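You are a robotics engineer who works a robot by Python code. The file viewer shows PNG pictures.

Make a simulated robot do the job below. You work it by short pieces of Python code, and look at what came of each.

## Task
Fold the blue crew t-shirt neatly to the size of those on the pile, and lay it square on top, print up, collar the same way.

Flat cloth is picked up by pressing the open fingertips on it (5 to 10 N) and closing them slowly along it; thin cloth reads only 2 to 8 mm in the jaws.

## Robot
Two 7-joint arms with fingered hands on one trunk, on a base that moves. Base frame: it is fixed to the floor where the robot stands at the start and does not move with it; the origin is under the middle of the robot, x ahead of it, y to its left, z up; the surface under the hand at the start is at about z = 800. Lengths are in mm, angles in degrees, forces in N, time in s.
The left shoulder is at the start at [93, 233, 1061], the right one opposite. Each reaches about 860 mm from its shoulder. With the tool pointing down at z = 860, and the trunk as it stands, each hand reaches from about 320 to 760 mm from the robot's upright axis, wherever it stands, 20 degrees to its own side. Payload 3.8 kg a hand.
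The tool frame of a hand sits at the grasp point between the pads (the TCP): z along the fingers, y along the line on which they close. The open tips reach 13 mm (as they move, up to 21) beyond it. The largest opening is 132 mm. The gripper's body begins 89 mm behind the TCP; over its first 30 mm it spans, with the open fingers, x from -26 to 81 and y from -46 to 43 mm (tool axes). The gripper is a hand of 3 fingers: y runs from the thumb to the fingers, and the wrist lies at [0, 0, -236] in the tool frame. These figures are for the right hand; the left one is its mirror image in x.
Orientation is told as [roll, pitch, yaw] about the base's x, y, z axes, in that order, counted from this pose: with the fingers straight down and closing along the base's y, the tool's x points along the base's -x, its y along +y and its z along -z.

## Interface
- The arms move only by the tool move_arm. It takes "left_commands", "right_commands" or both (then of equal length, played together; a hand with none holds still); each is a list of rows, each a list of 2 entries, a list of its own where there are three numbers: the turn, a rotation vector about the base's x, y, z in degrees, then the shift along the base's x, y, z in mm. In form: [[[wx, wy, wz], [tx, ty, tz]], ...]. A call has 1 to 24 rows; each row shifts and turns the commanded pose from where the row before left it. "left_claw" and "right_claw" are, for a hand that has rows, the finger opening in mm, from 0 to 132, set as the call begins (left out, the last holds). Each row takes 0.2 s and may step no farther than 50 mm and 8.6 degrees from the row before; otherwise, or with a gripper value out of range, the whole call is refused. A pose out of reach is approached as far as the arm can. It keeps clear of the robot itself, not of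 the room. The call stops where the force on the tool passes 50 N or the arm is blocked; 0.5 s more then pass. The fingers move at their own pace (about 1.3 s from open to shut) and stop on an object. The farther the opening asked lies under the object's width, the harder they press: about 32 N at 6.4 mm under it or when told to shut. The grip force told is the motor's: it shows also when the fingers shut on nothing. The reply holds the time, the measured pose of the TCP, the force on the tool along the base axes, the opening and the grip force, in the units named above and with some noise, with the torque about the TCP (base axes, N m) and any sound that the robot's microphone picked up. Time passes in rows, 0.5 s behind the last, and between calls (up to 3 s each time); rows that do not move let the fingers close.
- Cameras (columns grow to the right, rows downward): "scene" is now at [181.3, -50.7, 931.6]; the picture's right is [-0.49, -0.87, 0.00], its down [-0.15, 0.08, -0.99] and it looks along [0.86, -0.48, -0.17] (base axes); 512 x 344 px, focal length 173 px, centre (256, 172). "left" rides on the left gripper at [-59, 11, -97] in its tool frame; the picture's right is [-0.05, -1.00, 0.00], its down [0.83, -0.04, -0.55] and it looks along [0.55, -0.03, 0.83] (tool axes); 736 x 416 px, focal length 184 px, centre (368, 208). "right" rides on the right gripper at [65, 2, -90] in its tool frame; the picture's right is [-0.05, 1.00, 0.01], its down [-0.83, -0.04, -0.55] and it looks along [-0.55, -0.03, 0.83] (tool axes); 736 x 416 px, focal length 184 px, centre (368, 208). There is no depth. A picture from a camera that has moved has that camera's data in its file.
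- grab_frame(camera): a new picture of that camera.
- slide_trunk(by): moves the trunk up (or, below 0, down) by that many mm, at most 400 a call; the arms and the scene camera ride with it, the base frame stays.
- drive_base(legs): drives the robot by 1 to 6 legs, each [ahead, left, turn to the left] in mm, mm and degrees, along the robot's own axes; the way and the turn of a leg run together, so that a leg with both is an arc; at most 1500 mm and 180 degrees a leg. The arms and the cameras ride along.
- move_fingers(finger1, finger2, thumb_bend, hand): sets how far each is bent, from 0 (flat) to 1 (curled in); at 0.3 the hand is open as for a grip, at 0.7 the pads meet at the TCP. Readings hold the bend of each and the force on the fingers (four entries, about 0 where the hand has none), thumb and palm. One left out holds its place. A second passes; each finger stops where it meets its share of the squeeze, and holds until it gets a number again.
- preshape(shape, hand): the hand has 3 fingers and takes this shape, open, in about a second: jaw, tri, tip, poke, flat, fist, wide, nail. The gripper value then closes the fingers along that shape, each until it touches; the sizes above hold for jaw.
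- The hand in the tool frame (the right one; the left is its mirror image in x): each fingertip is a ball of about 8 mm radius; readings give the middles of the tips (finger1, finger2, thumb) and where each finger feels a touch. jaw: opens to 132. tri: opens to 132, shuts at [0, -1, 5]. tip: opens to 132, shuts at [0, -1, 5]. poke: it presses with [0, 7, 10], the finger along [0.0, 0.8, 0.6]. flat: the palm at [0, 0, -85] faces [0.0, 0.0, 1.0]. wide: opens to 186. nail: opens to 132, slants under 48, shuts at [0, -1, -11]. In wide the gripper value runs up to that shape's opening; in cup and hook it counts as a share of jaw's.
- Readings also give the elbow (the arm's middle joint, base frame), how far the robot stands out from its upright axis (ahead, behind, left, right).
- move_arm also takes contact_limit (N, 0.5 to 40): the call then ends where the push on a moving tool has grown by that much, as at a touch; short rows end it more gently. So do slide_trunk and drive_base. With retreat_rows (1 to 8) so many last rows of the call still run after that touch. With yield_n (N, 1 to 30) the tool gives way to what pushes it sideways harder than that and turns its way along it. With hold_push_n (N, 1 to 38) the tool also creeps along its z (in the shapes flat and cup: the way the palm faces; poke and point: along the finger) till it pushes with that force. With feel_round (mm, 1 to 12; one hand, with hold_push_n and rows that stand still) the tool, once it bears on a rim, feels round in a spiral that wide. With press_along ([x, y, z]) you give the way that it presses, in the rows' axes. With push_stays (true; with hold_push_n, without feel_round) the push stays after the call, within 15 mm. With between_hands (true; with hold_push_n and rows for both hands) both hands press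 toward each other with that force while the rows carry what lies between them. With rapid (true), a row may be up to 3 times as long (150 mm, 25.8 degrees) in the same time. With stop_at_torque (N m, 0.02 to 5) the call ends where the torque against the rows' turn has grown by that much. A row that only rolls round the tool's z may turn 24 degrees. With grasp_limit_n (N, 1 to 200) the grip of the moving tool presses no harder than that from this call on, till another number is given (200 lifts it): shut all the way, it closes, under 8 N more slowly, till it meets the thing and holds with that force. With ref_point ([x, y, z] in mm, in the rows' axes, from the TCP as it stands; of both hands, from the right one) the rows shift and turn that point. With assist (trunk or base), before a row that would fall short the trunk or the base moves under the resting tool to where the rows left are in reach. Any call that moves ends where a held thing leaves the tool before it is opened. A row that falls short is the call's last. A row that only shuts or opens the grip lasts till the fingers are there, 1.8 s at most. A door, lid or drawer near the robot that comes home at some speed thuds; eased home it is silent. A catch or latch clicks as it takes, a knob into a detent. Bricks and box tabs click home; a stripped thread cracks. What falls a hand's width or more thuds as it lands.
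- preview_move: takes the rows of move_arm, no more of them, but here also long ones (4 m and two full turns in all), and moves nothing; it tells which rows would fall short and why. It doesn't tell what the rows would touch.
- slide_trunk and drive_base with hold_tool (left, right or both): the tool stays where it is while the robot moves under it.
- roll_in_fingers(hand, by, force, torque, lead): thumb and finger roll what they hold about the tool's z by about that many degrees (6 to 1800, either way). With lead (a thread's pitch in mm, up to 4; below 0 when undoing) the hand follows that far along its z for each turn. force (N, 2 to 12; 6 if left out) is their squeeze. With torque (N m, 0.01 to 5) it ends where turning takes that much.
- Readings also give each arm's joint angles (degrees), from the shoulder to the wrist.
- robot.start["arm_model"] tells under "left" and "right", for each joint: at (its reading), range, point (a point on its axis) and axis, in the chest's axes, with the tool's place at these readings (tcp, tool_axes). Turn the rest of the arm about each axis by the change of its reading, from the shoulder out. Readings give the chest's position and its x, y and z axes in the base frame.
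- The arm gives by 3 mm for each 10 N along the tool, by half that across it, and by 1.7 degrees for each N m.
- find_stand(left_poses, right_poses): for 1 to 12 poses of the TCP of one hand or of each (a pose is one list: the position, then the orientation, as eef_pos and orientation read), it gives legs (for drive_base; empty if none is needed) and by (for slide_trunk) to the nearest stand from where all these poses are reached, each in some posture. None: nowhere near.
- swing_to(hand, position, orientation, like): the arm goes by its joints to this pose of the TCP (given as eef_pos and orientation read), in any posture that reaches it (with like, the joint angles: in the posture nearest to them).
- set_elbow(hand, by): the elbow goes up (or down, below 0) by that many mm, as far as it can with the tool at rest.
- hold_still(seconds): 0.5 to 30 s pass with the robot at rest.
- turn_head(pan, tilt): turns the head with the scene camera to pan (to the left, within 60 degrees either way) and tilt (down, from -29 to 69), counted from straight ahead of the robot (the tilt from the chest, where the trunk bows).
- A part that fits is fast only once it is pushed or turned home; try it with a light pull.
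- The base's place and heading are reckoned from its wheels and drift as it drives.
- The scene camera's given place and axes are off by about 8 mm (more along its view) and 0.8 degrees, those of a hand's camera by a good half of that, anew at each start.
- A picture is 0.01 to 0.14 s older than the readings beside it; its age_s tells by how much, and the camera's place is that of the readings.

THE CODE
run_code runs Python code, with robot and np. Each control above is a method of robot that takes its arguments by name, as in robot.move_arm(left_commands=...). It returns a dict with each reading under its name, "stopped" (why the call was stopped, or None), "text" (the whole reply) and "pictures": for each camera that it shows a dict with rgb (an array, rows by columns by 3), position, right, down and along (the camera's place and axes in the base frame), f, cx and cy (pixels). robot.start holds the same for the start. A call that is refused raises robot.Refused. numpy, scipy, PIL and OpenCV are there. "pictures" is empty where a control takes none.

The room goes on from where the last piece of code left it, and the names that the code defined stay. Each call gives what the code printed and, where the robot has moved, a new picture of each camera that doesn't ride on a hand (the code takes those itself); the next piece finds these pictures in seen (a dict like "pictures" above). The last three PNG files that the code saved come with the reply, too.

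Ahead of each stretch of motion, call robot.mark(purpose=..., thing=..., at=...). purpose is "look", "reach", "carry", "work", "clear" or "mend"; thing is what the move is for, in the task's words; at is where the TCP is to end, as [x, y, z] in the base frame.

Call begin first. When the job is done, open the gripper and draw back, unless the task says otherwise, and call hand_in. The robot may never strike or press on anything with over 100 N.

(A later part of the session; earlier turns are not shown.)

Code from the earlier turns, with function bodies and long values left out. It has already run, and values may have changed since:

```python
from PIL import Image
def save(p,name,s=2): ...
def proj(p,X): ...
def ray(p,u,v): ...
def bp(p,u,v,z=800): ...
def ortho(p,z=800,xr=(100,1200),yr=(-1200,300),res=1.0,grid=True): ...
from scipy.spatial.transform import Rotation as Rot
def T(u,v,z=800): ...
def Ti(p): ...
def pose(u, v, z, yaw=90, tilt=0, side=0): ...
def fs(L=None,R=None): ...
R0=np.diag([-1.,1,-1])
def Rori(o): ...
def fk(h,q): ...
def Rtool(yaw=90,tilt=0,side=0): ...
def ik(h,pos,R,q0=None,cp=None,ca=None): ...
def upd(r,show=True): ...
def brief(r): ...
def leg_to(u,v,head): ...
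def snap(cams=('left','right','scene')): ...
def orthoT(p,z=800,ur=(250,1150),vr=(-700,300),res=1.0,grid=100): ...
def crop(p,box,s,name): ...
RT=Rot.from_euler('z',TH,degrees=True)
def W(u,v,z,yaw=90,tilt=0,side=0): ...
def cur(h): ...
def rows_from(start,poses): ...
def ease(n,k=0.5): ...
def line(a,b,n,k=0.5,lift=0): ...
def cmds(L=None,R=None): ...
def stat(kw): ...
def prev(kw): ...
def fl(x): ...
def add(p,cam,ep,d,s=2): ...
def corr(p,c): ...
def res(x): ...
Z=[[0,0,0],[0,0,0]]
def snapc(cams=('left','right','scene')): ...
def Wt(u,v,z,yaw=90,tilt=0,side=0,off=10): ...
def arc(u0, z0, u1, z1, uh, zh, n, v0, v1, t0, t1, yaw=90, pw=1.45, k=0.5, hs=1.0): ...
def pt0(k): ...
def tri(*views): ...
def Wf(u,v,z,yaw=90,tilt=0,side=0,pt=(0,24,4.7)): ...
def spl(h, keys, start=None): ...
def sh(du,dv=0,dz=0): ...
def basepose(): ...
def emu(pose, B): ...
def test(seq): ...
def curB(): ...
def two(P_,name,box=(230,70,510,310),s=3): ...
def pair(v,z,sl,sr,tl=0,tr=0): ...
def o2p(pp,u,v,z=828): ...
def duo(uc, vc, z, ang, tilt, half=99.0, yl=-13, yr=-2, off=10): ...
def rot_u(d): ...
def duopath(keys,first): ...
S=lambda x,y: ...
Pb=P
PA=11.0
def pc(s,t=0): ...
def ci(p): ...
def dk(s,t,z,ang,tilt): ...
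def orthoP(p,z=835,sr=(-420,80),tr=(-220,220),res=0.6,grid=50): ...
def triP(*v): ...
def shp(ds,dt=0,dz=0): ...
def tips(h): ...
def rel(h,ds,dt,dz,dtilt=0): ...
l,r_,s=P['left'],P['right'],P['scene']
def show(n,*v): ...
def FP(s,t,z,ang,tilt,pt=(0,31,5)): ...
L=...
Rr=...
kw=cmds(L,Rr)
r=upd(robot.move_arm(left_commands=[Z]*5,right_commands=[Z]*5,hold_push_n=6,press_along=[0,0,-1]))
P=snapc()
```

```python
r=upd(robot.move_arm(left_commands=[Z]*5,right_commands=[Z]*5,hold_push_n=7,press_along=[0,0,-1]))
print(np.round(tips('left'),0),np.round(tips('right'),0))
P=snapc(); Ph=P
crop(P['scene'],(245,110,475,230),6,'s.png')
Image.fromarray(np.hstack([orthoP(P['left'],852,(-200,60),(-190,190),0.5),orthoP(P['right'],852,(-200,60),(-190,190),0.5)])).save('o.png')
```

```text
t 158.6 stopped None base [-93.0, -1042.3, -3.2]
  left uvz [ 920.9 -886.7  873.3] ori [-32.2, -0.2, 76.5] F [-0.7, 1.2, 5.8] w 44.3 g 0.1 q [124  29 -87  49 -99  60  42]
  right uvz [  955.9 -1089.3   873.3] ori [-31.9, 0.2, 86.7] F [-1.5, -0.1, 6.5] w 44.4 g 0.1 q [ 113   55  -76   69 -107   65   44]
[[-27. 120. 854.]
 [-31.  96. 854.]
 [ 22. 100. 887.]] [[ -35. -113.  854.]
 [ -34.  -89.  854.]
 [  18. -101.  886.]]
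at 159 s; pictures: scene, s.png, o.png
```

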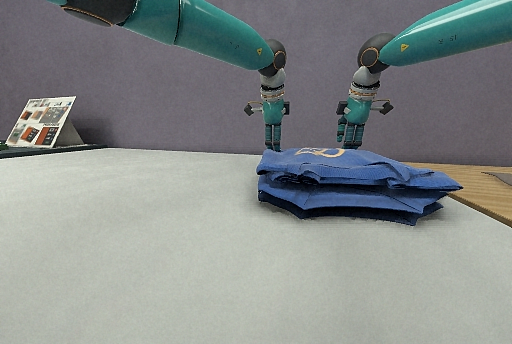

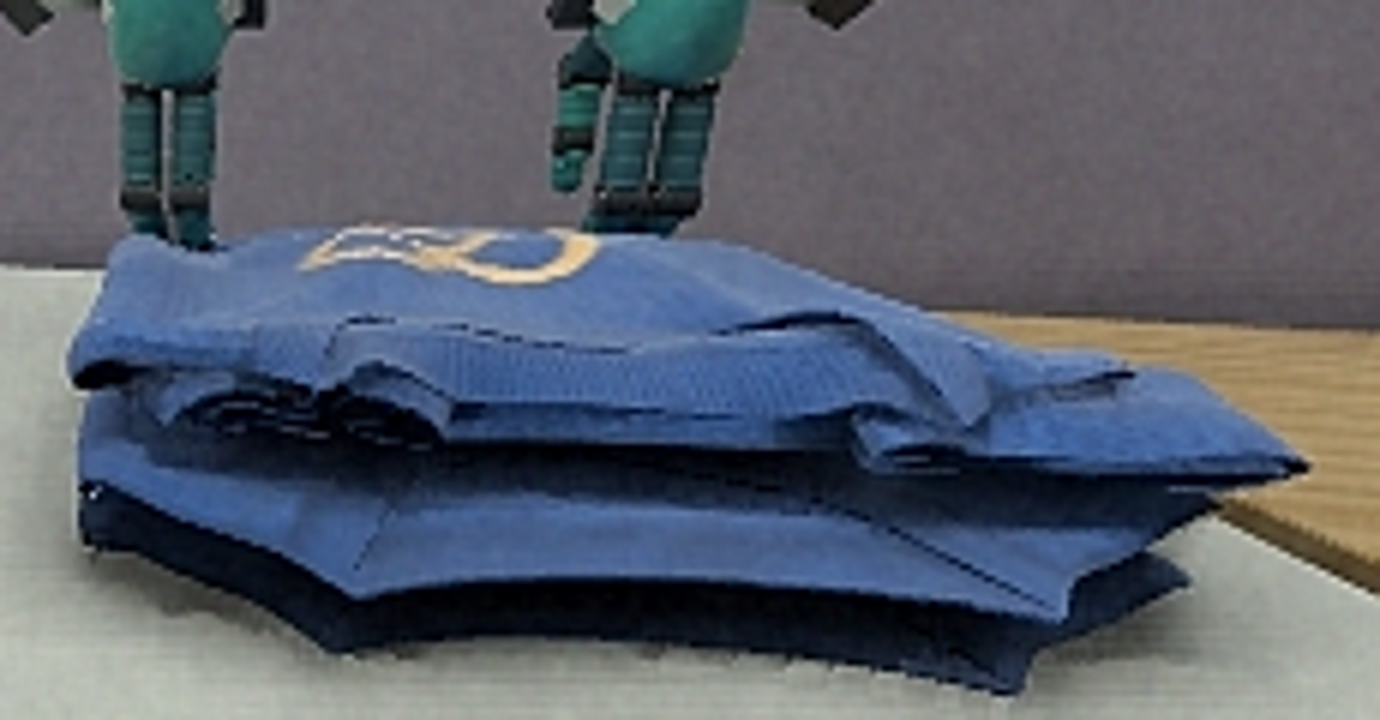

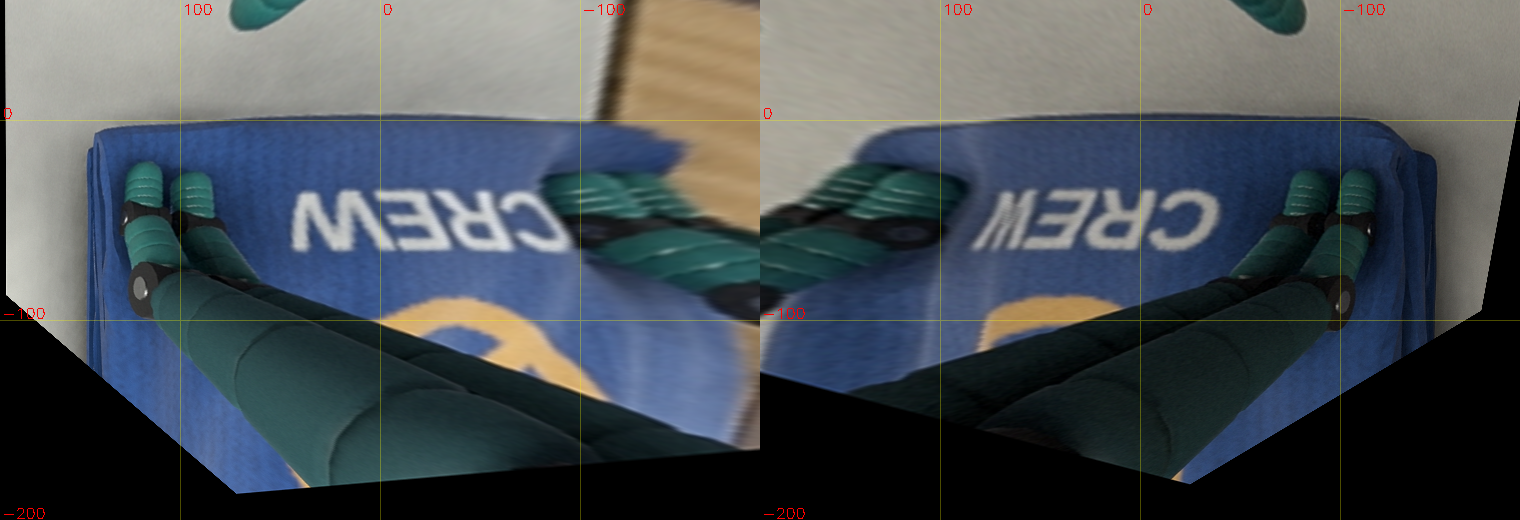

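```python
L=spl('left',[(1,rel('left',0,0,8)),(4,rel('left',-6,3,60))]); Rr=spl('right',[(1,rel('right',0,0,8)),(4,rel('right',-6,-3,60))])
Lend=FP(-275,185,1050,-12,15); Rend=FP(-275,-165,1050,0,15)
robot.mark(purpose="clear",thing="blue crew t-shirt",at=fl(Lend[0]))
L2=spl('left',[(4,FP(-110,140,1000,-11,26)),(10,Lend)],start=L[-1]); R2=spl('right',[(4,FP(-115,-128,1000,0,26)),(10,Rend)],start=Rr[-1])
r=robot.preview_move(**cmds(L+L2,Rr+R2)); print(r['text'][:60]); stat(cmds(L+L2,Rr+R2))
if 'every row' in r['text']:
    upd(robot.move_arm(**cmds(L,Rr)),False)
    upd(robot.move_arm(**cmds(L2,R2),left_claw=132,right_claw=132))
P=snapc(); Pi=P
crop(P['scene'],(245,110,475,230),6,'s.png')
Image.fromarray(np.hstack([orthoP(P['left'],858,(-400,60),(-190,190),0.5),orthoP(P['right'],858,(-400,60),(-190,190),0.5)])).save('o.png')
two(P,'h.png',box=(230,80,510,330),s=3)
```

```text
every row is in reach
left fingertips at the last pose, as n
left_commands 14 max turn 1.8 max step 32.6
right_commands 14 max turn 1.8 max step 31.0
t 162.3 stopped None base [-93.0, -1042.3, -3.2]
  left uvz [ 670.6 -859.5 1062.6] ori [-15.3, 0.0, 74.9] F [-0.3, 0.1, -0.5] w 131.7 g 0.0 q [143  59 -77  96 -74  94  58]
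  right uvz [  737.8 -1196.9  1062.6] ori [-15.1, -0.4, 86.7] F [0.3, -0.4, 0.0] w 130.8 g 0.1 q [129  83 -65 101 -78 102  50]
at 162 s; pictures: scene, s.png, o.png, h.png
```

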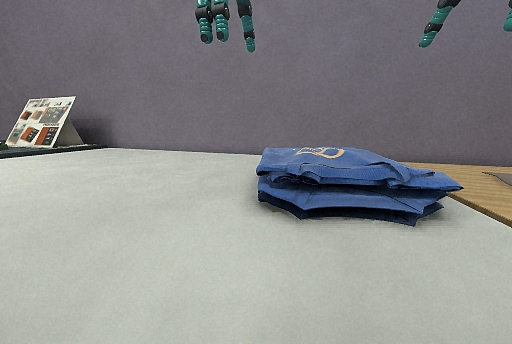

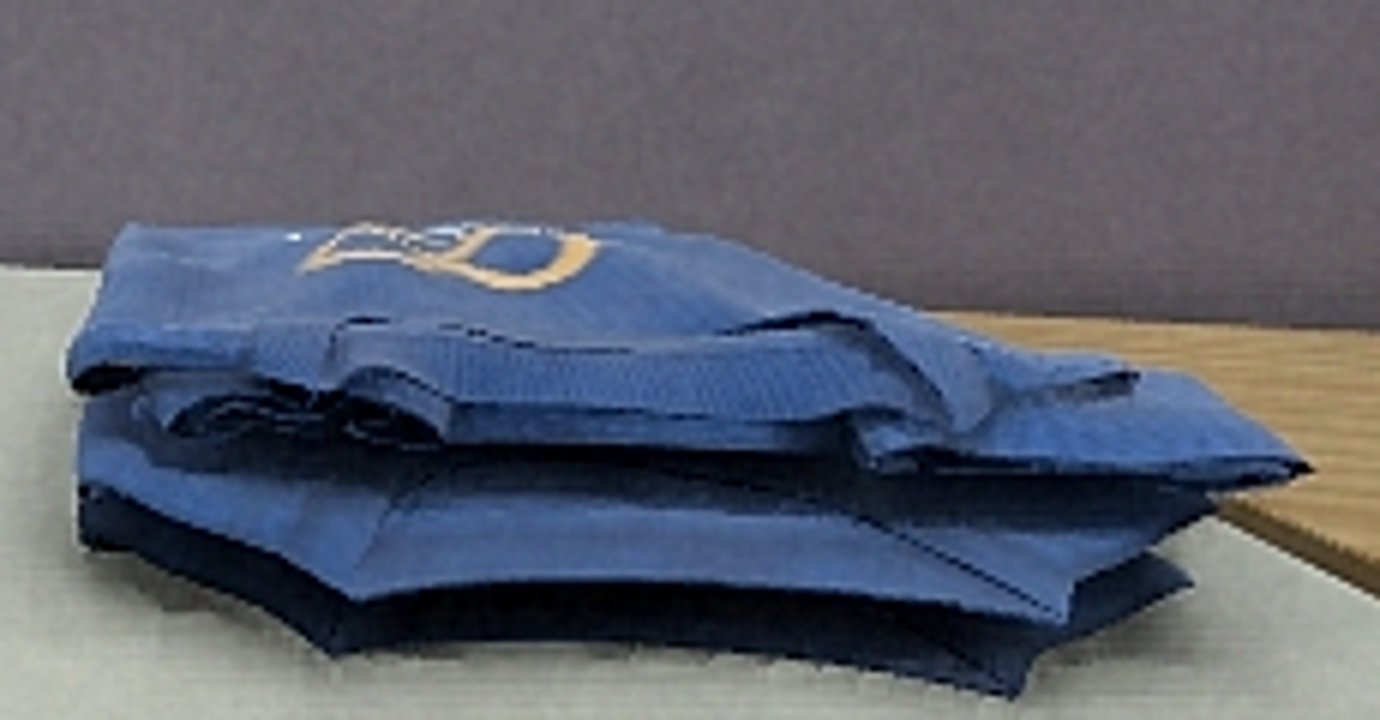

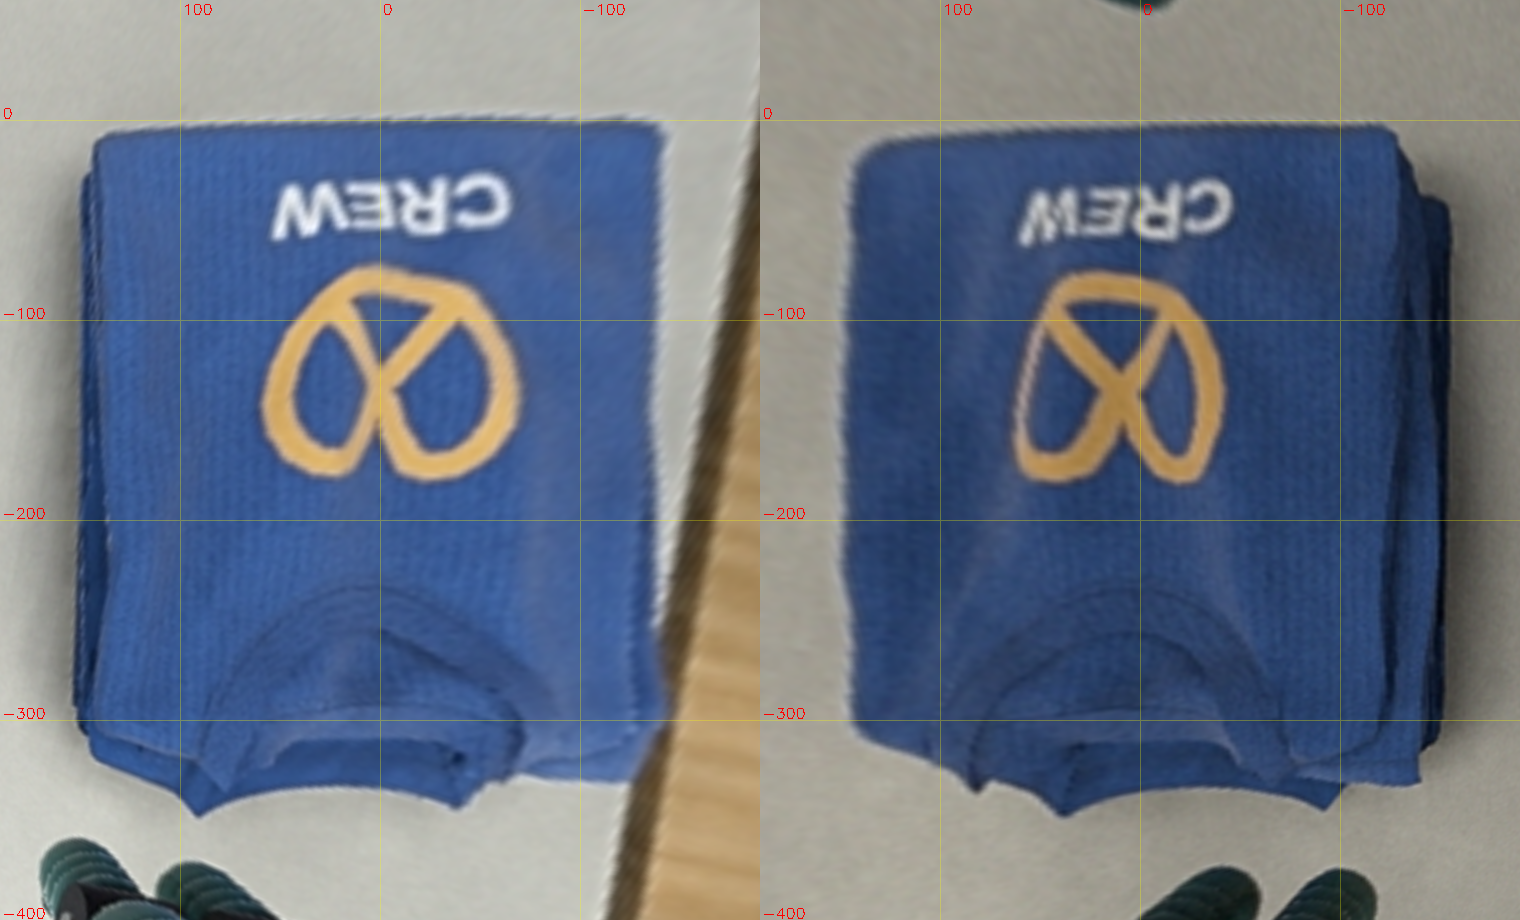

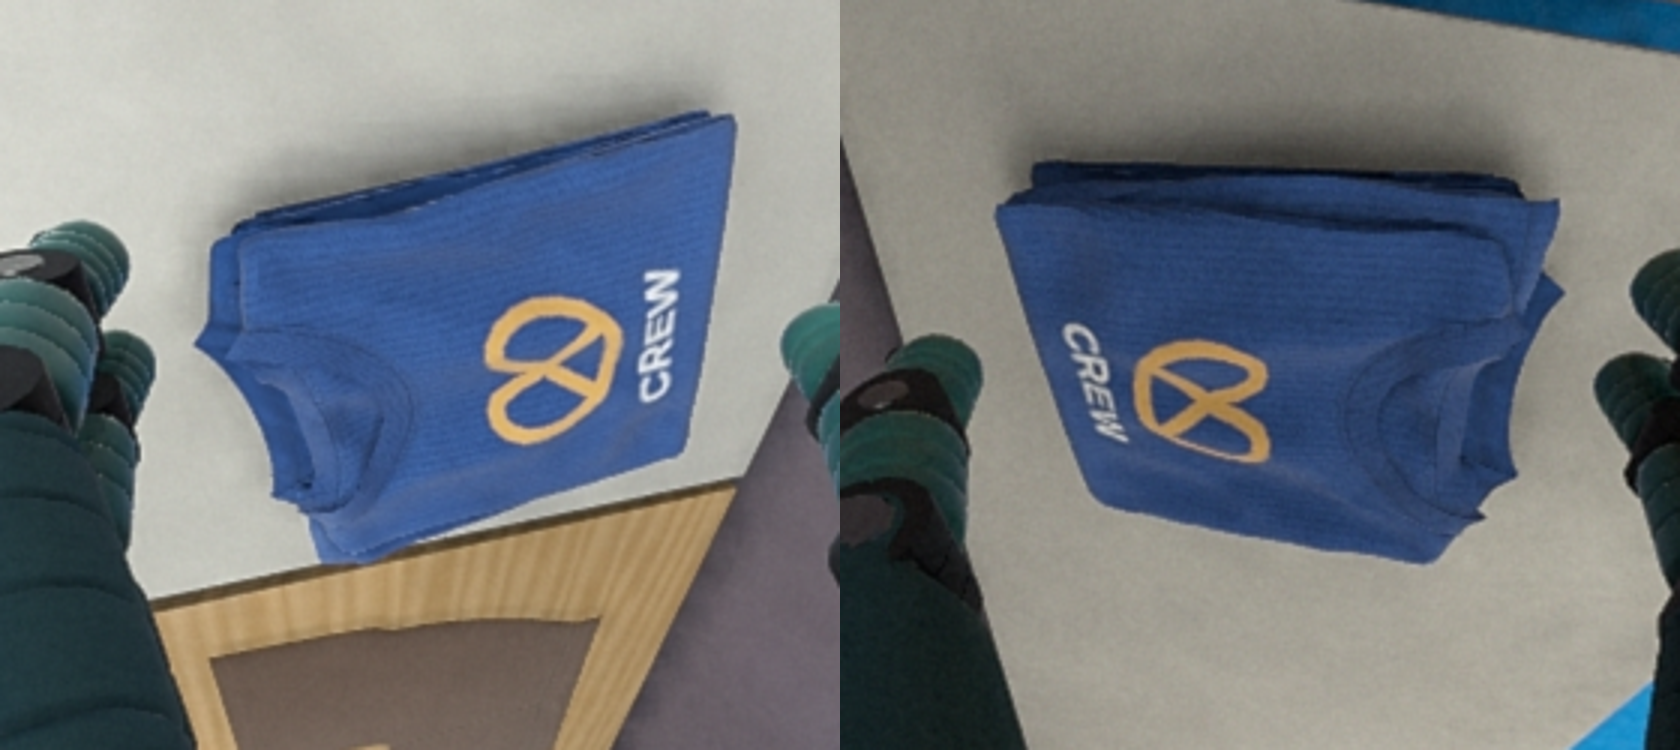

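```python
l,r_,s=P['left'],P['right'],P['scene']
Lp=lambda x,y:(l,230+x/3,80+y/3); Rp=lambda x,y:(r_,230+(x-840)/3,80+y/3); Sp=lambda x,y:(s,245+x/6,110+y/6)
show('far left',Lp(735,118),Rp(1098,500),Sp(128,226))
show('far right',Lp(683,455),Rp(998,208),Sp(655,222))
show('left collar pt',Lp(226,357),Rp(1485,518))
show('right collar pt',Lp(305,511),Rp(1503,358))
show('right hem corner',Rp(1559,200),Sp(1312,468))
show('left shoulder',Lp(243,245),Rp(1432,563),Sp(70,360))
show('pile left collar pt',Lp(195,345),Rp(1518,477),Sp(350,598))
show('pile right collar pt',Lp(273,497),Rp(1564,292),Sp(1066,622))
```

```text
far left [-14. 138. 861.] [4.4 4.  3.8]
far right [ -14. -131.  868.] [3.2 2.  3.3]
left collar pt [-335.   80.  860.] [0.5 0.5]
right collar pt [-324.  -54.  866.] [2.2 2.2]
right hem corner [-332. -137.  851.] [0.5 0.5]
left shoulder [-305.  139.  860.] [1.8 2.  1. ]
pile left collar pt [-358.   72.  822.] [1.3 1.3 0.3]
pile right collar pt [-354.  -76.  821.] [1.8 0.9 1.2]
at 162 s; pictures: none, as the robot has not moved
```

Request:
hand_in()

```text
Handed in.
```

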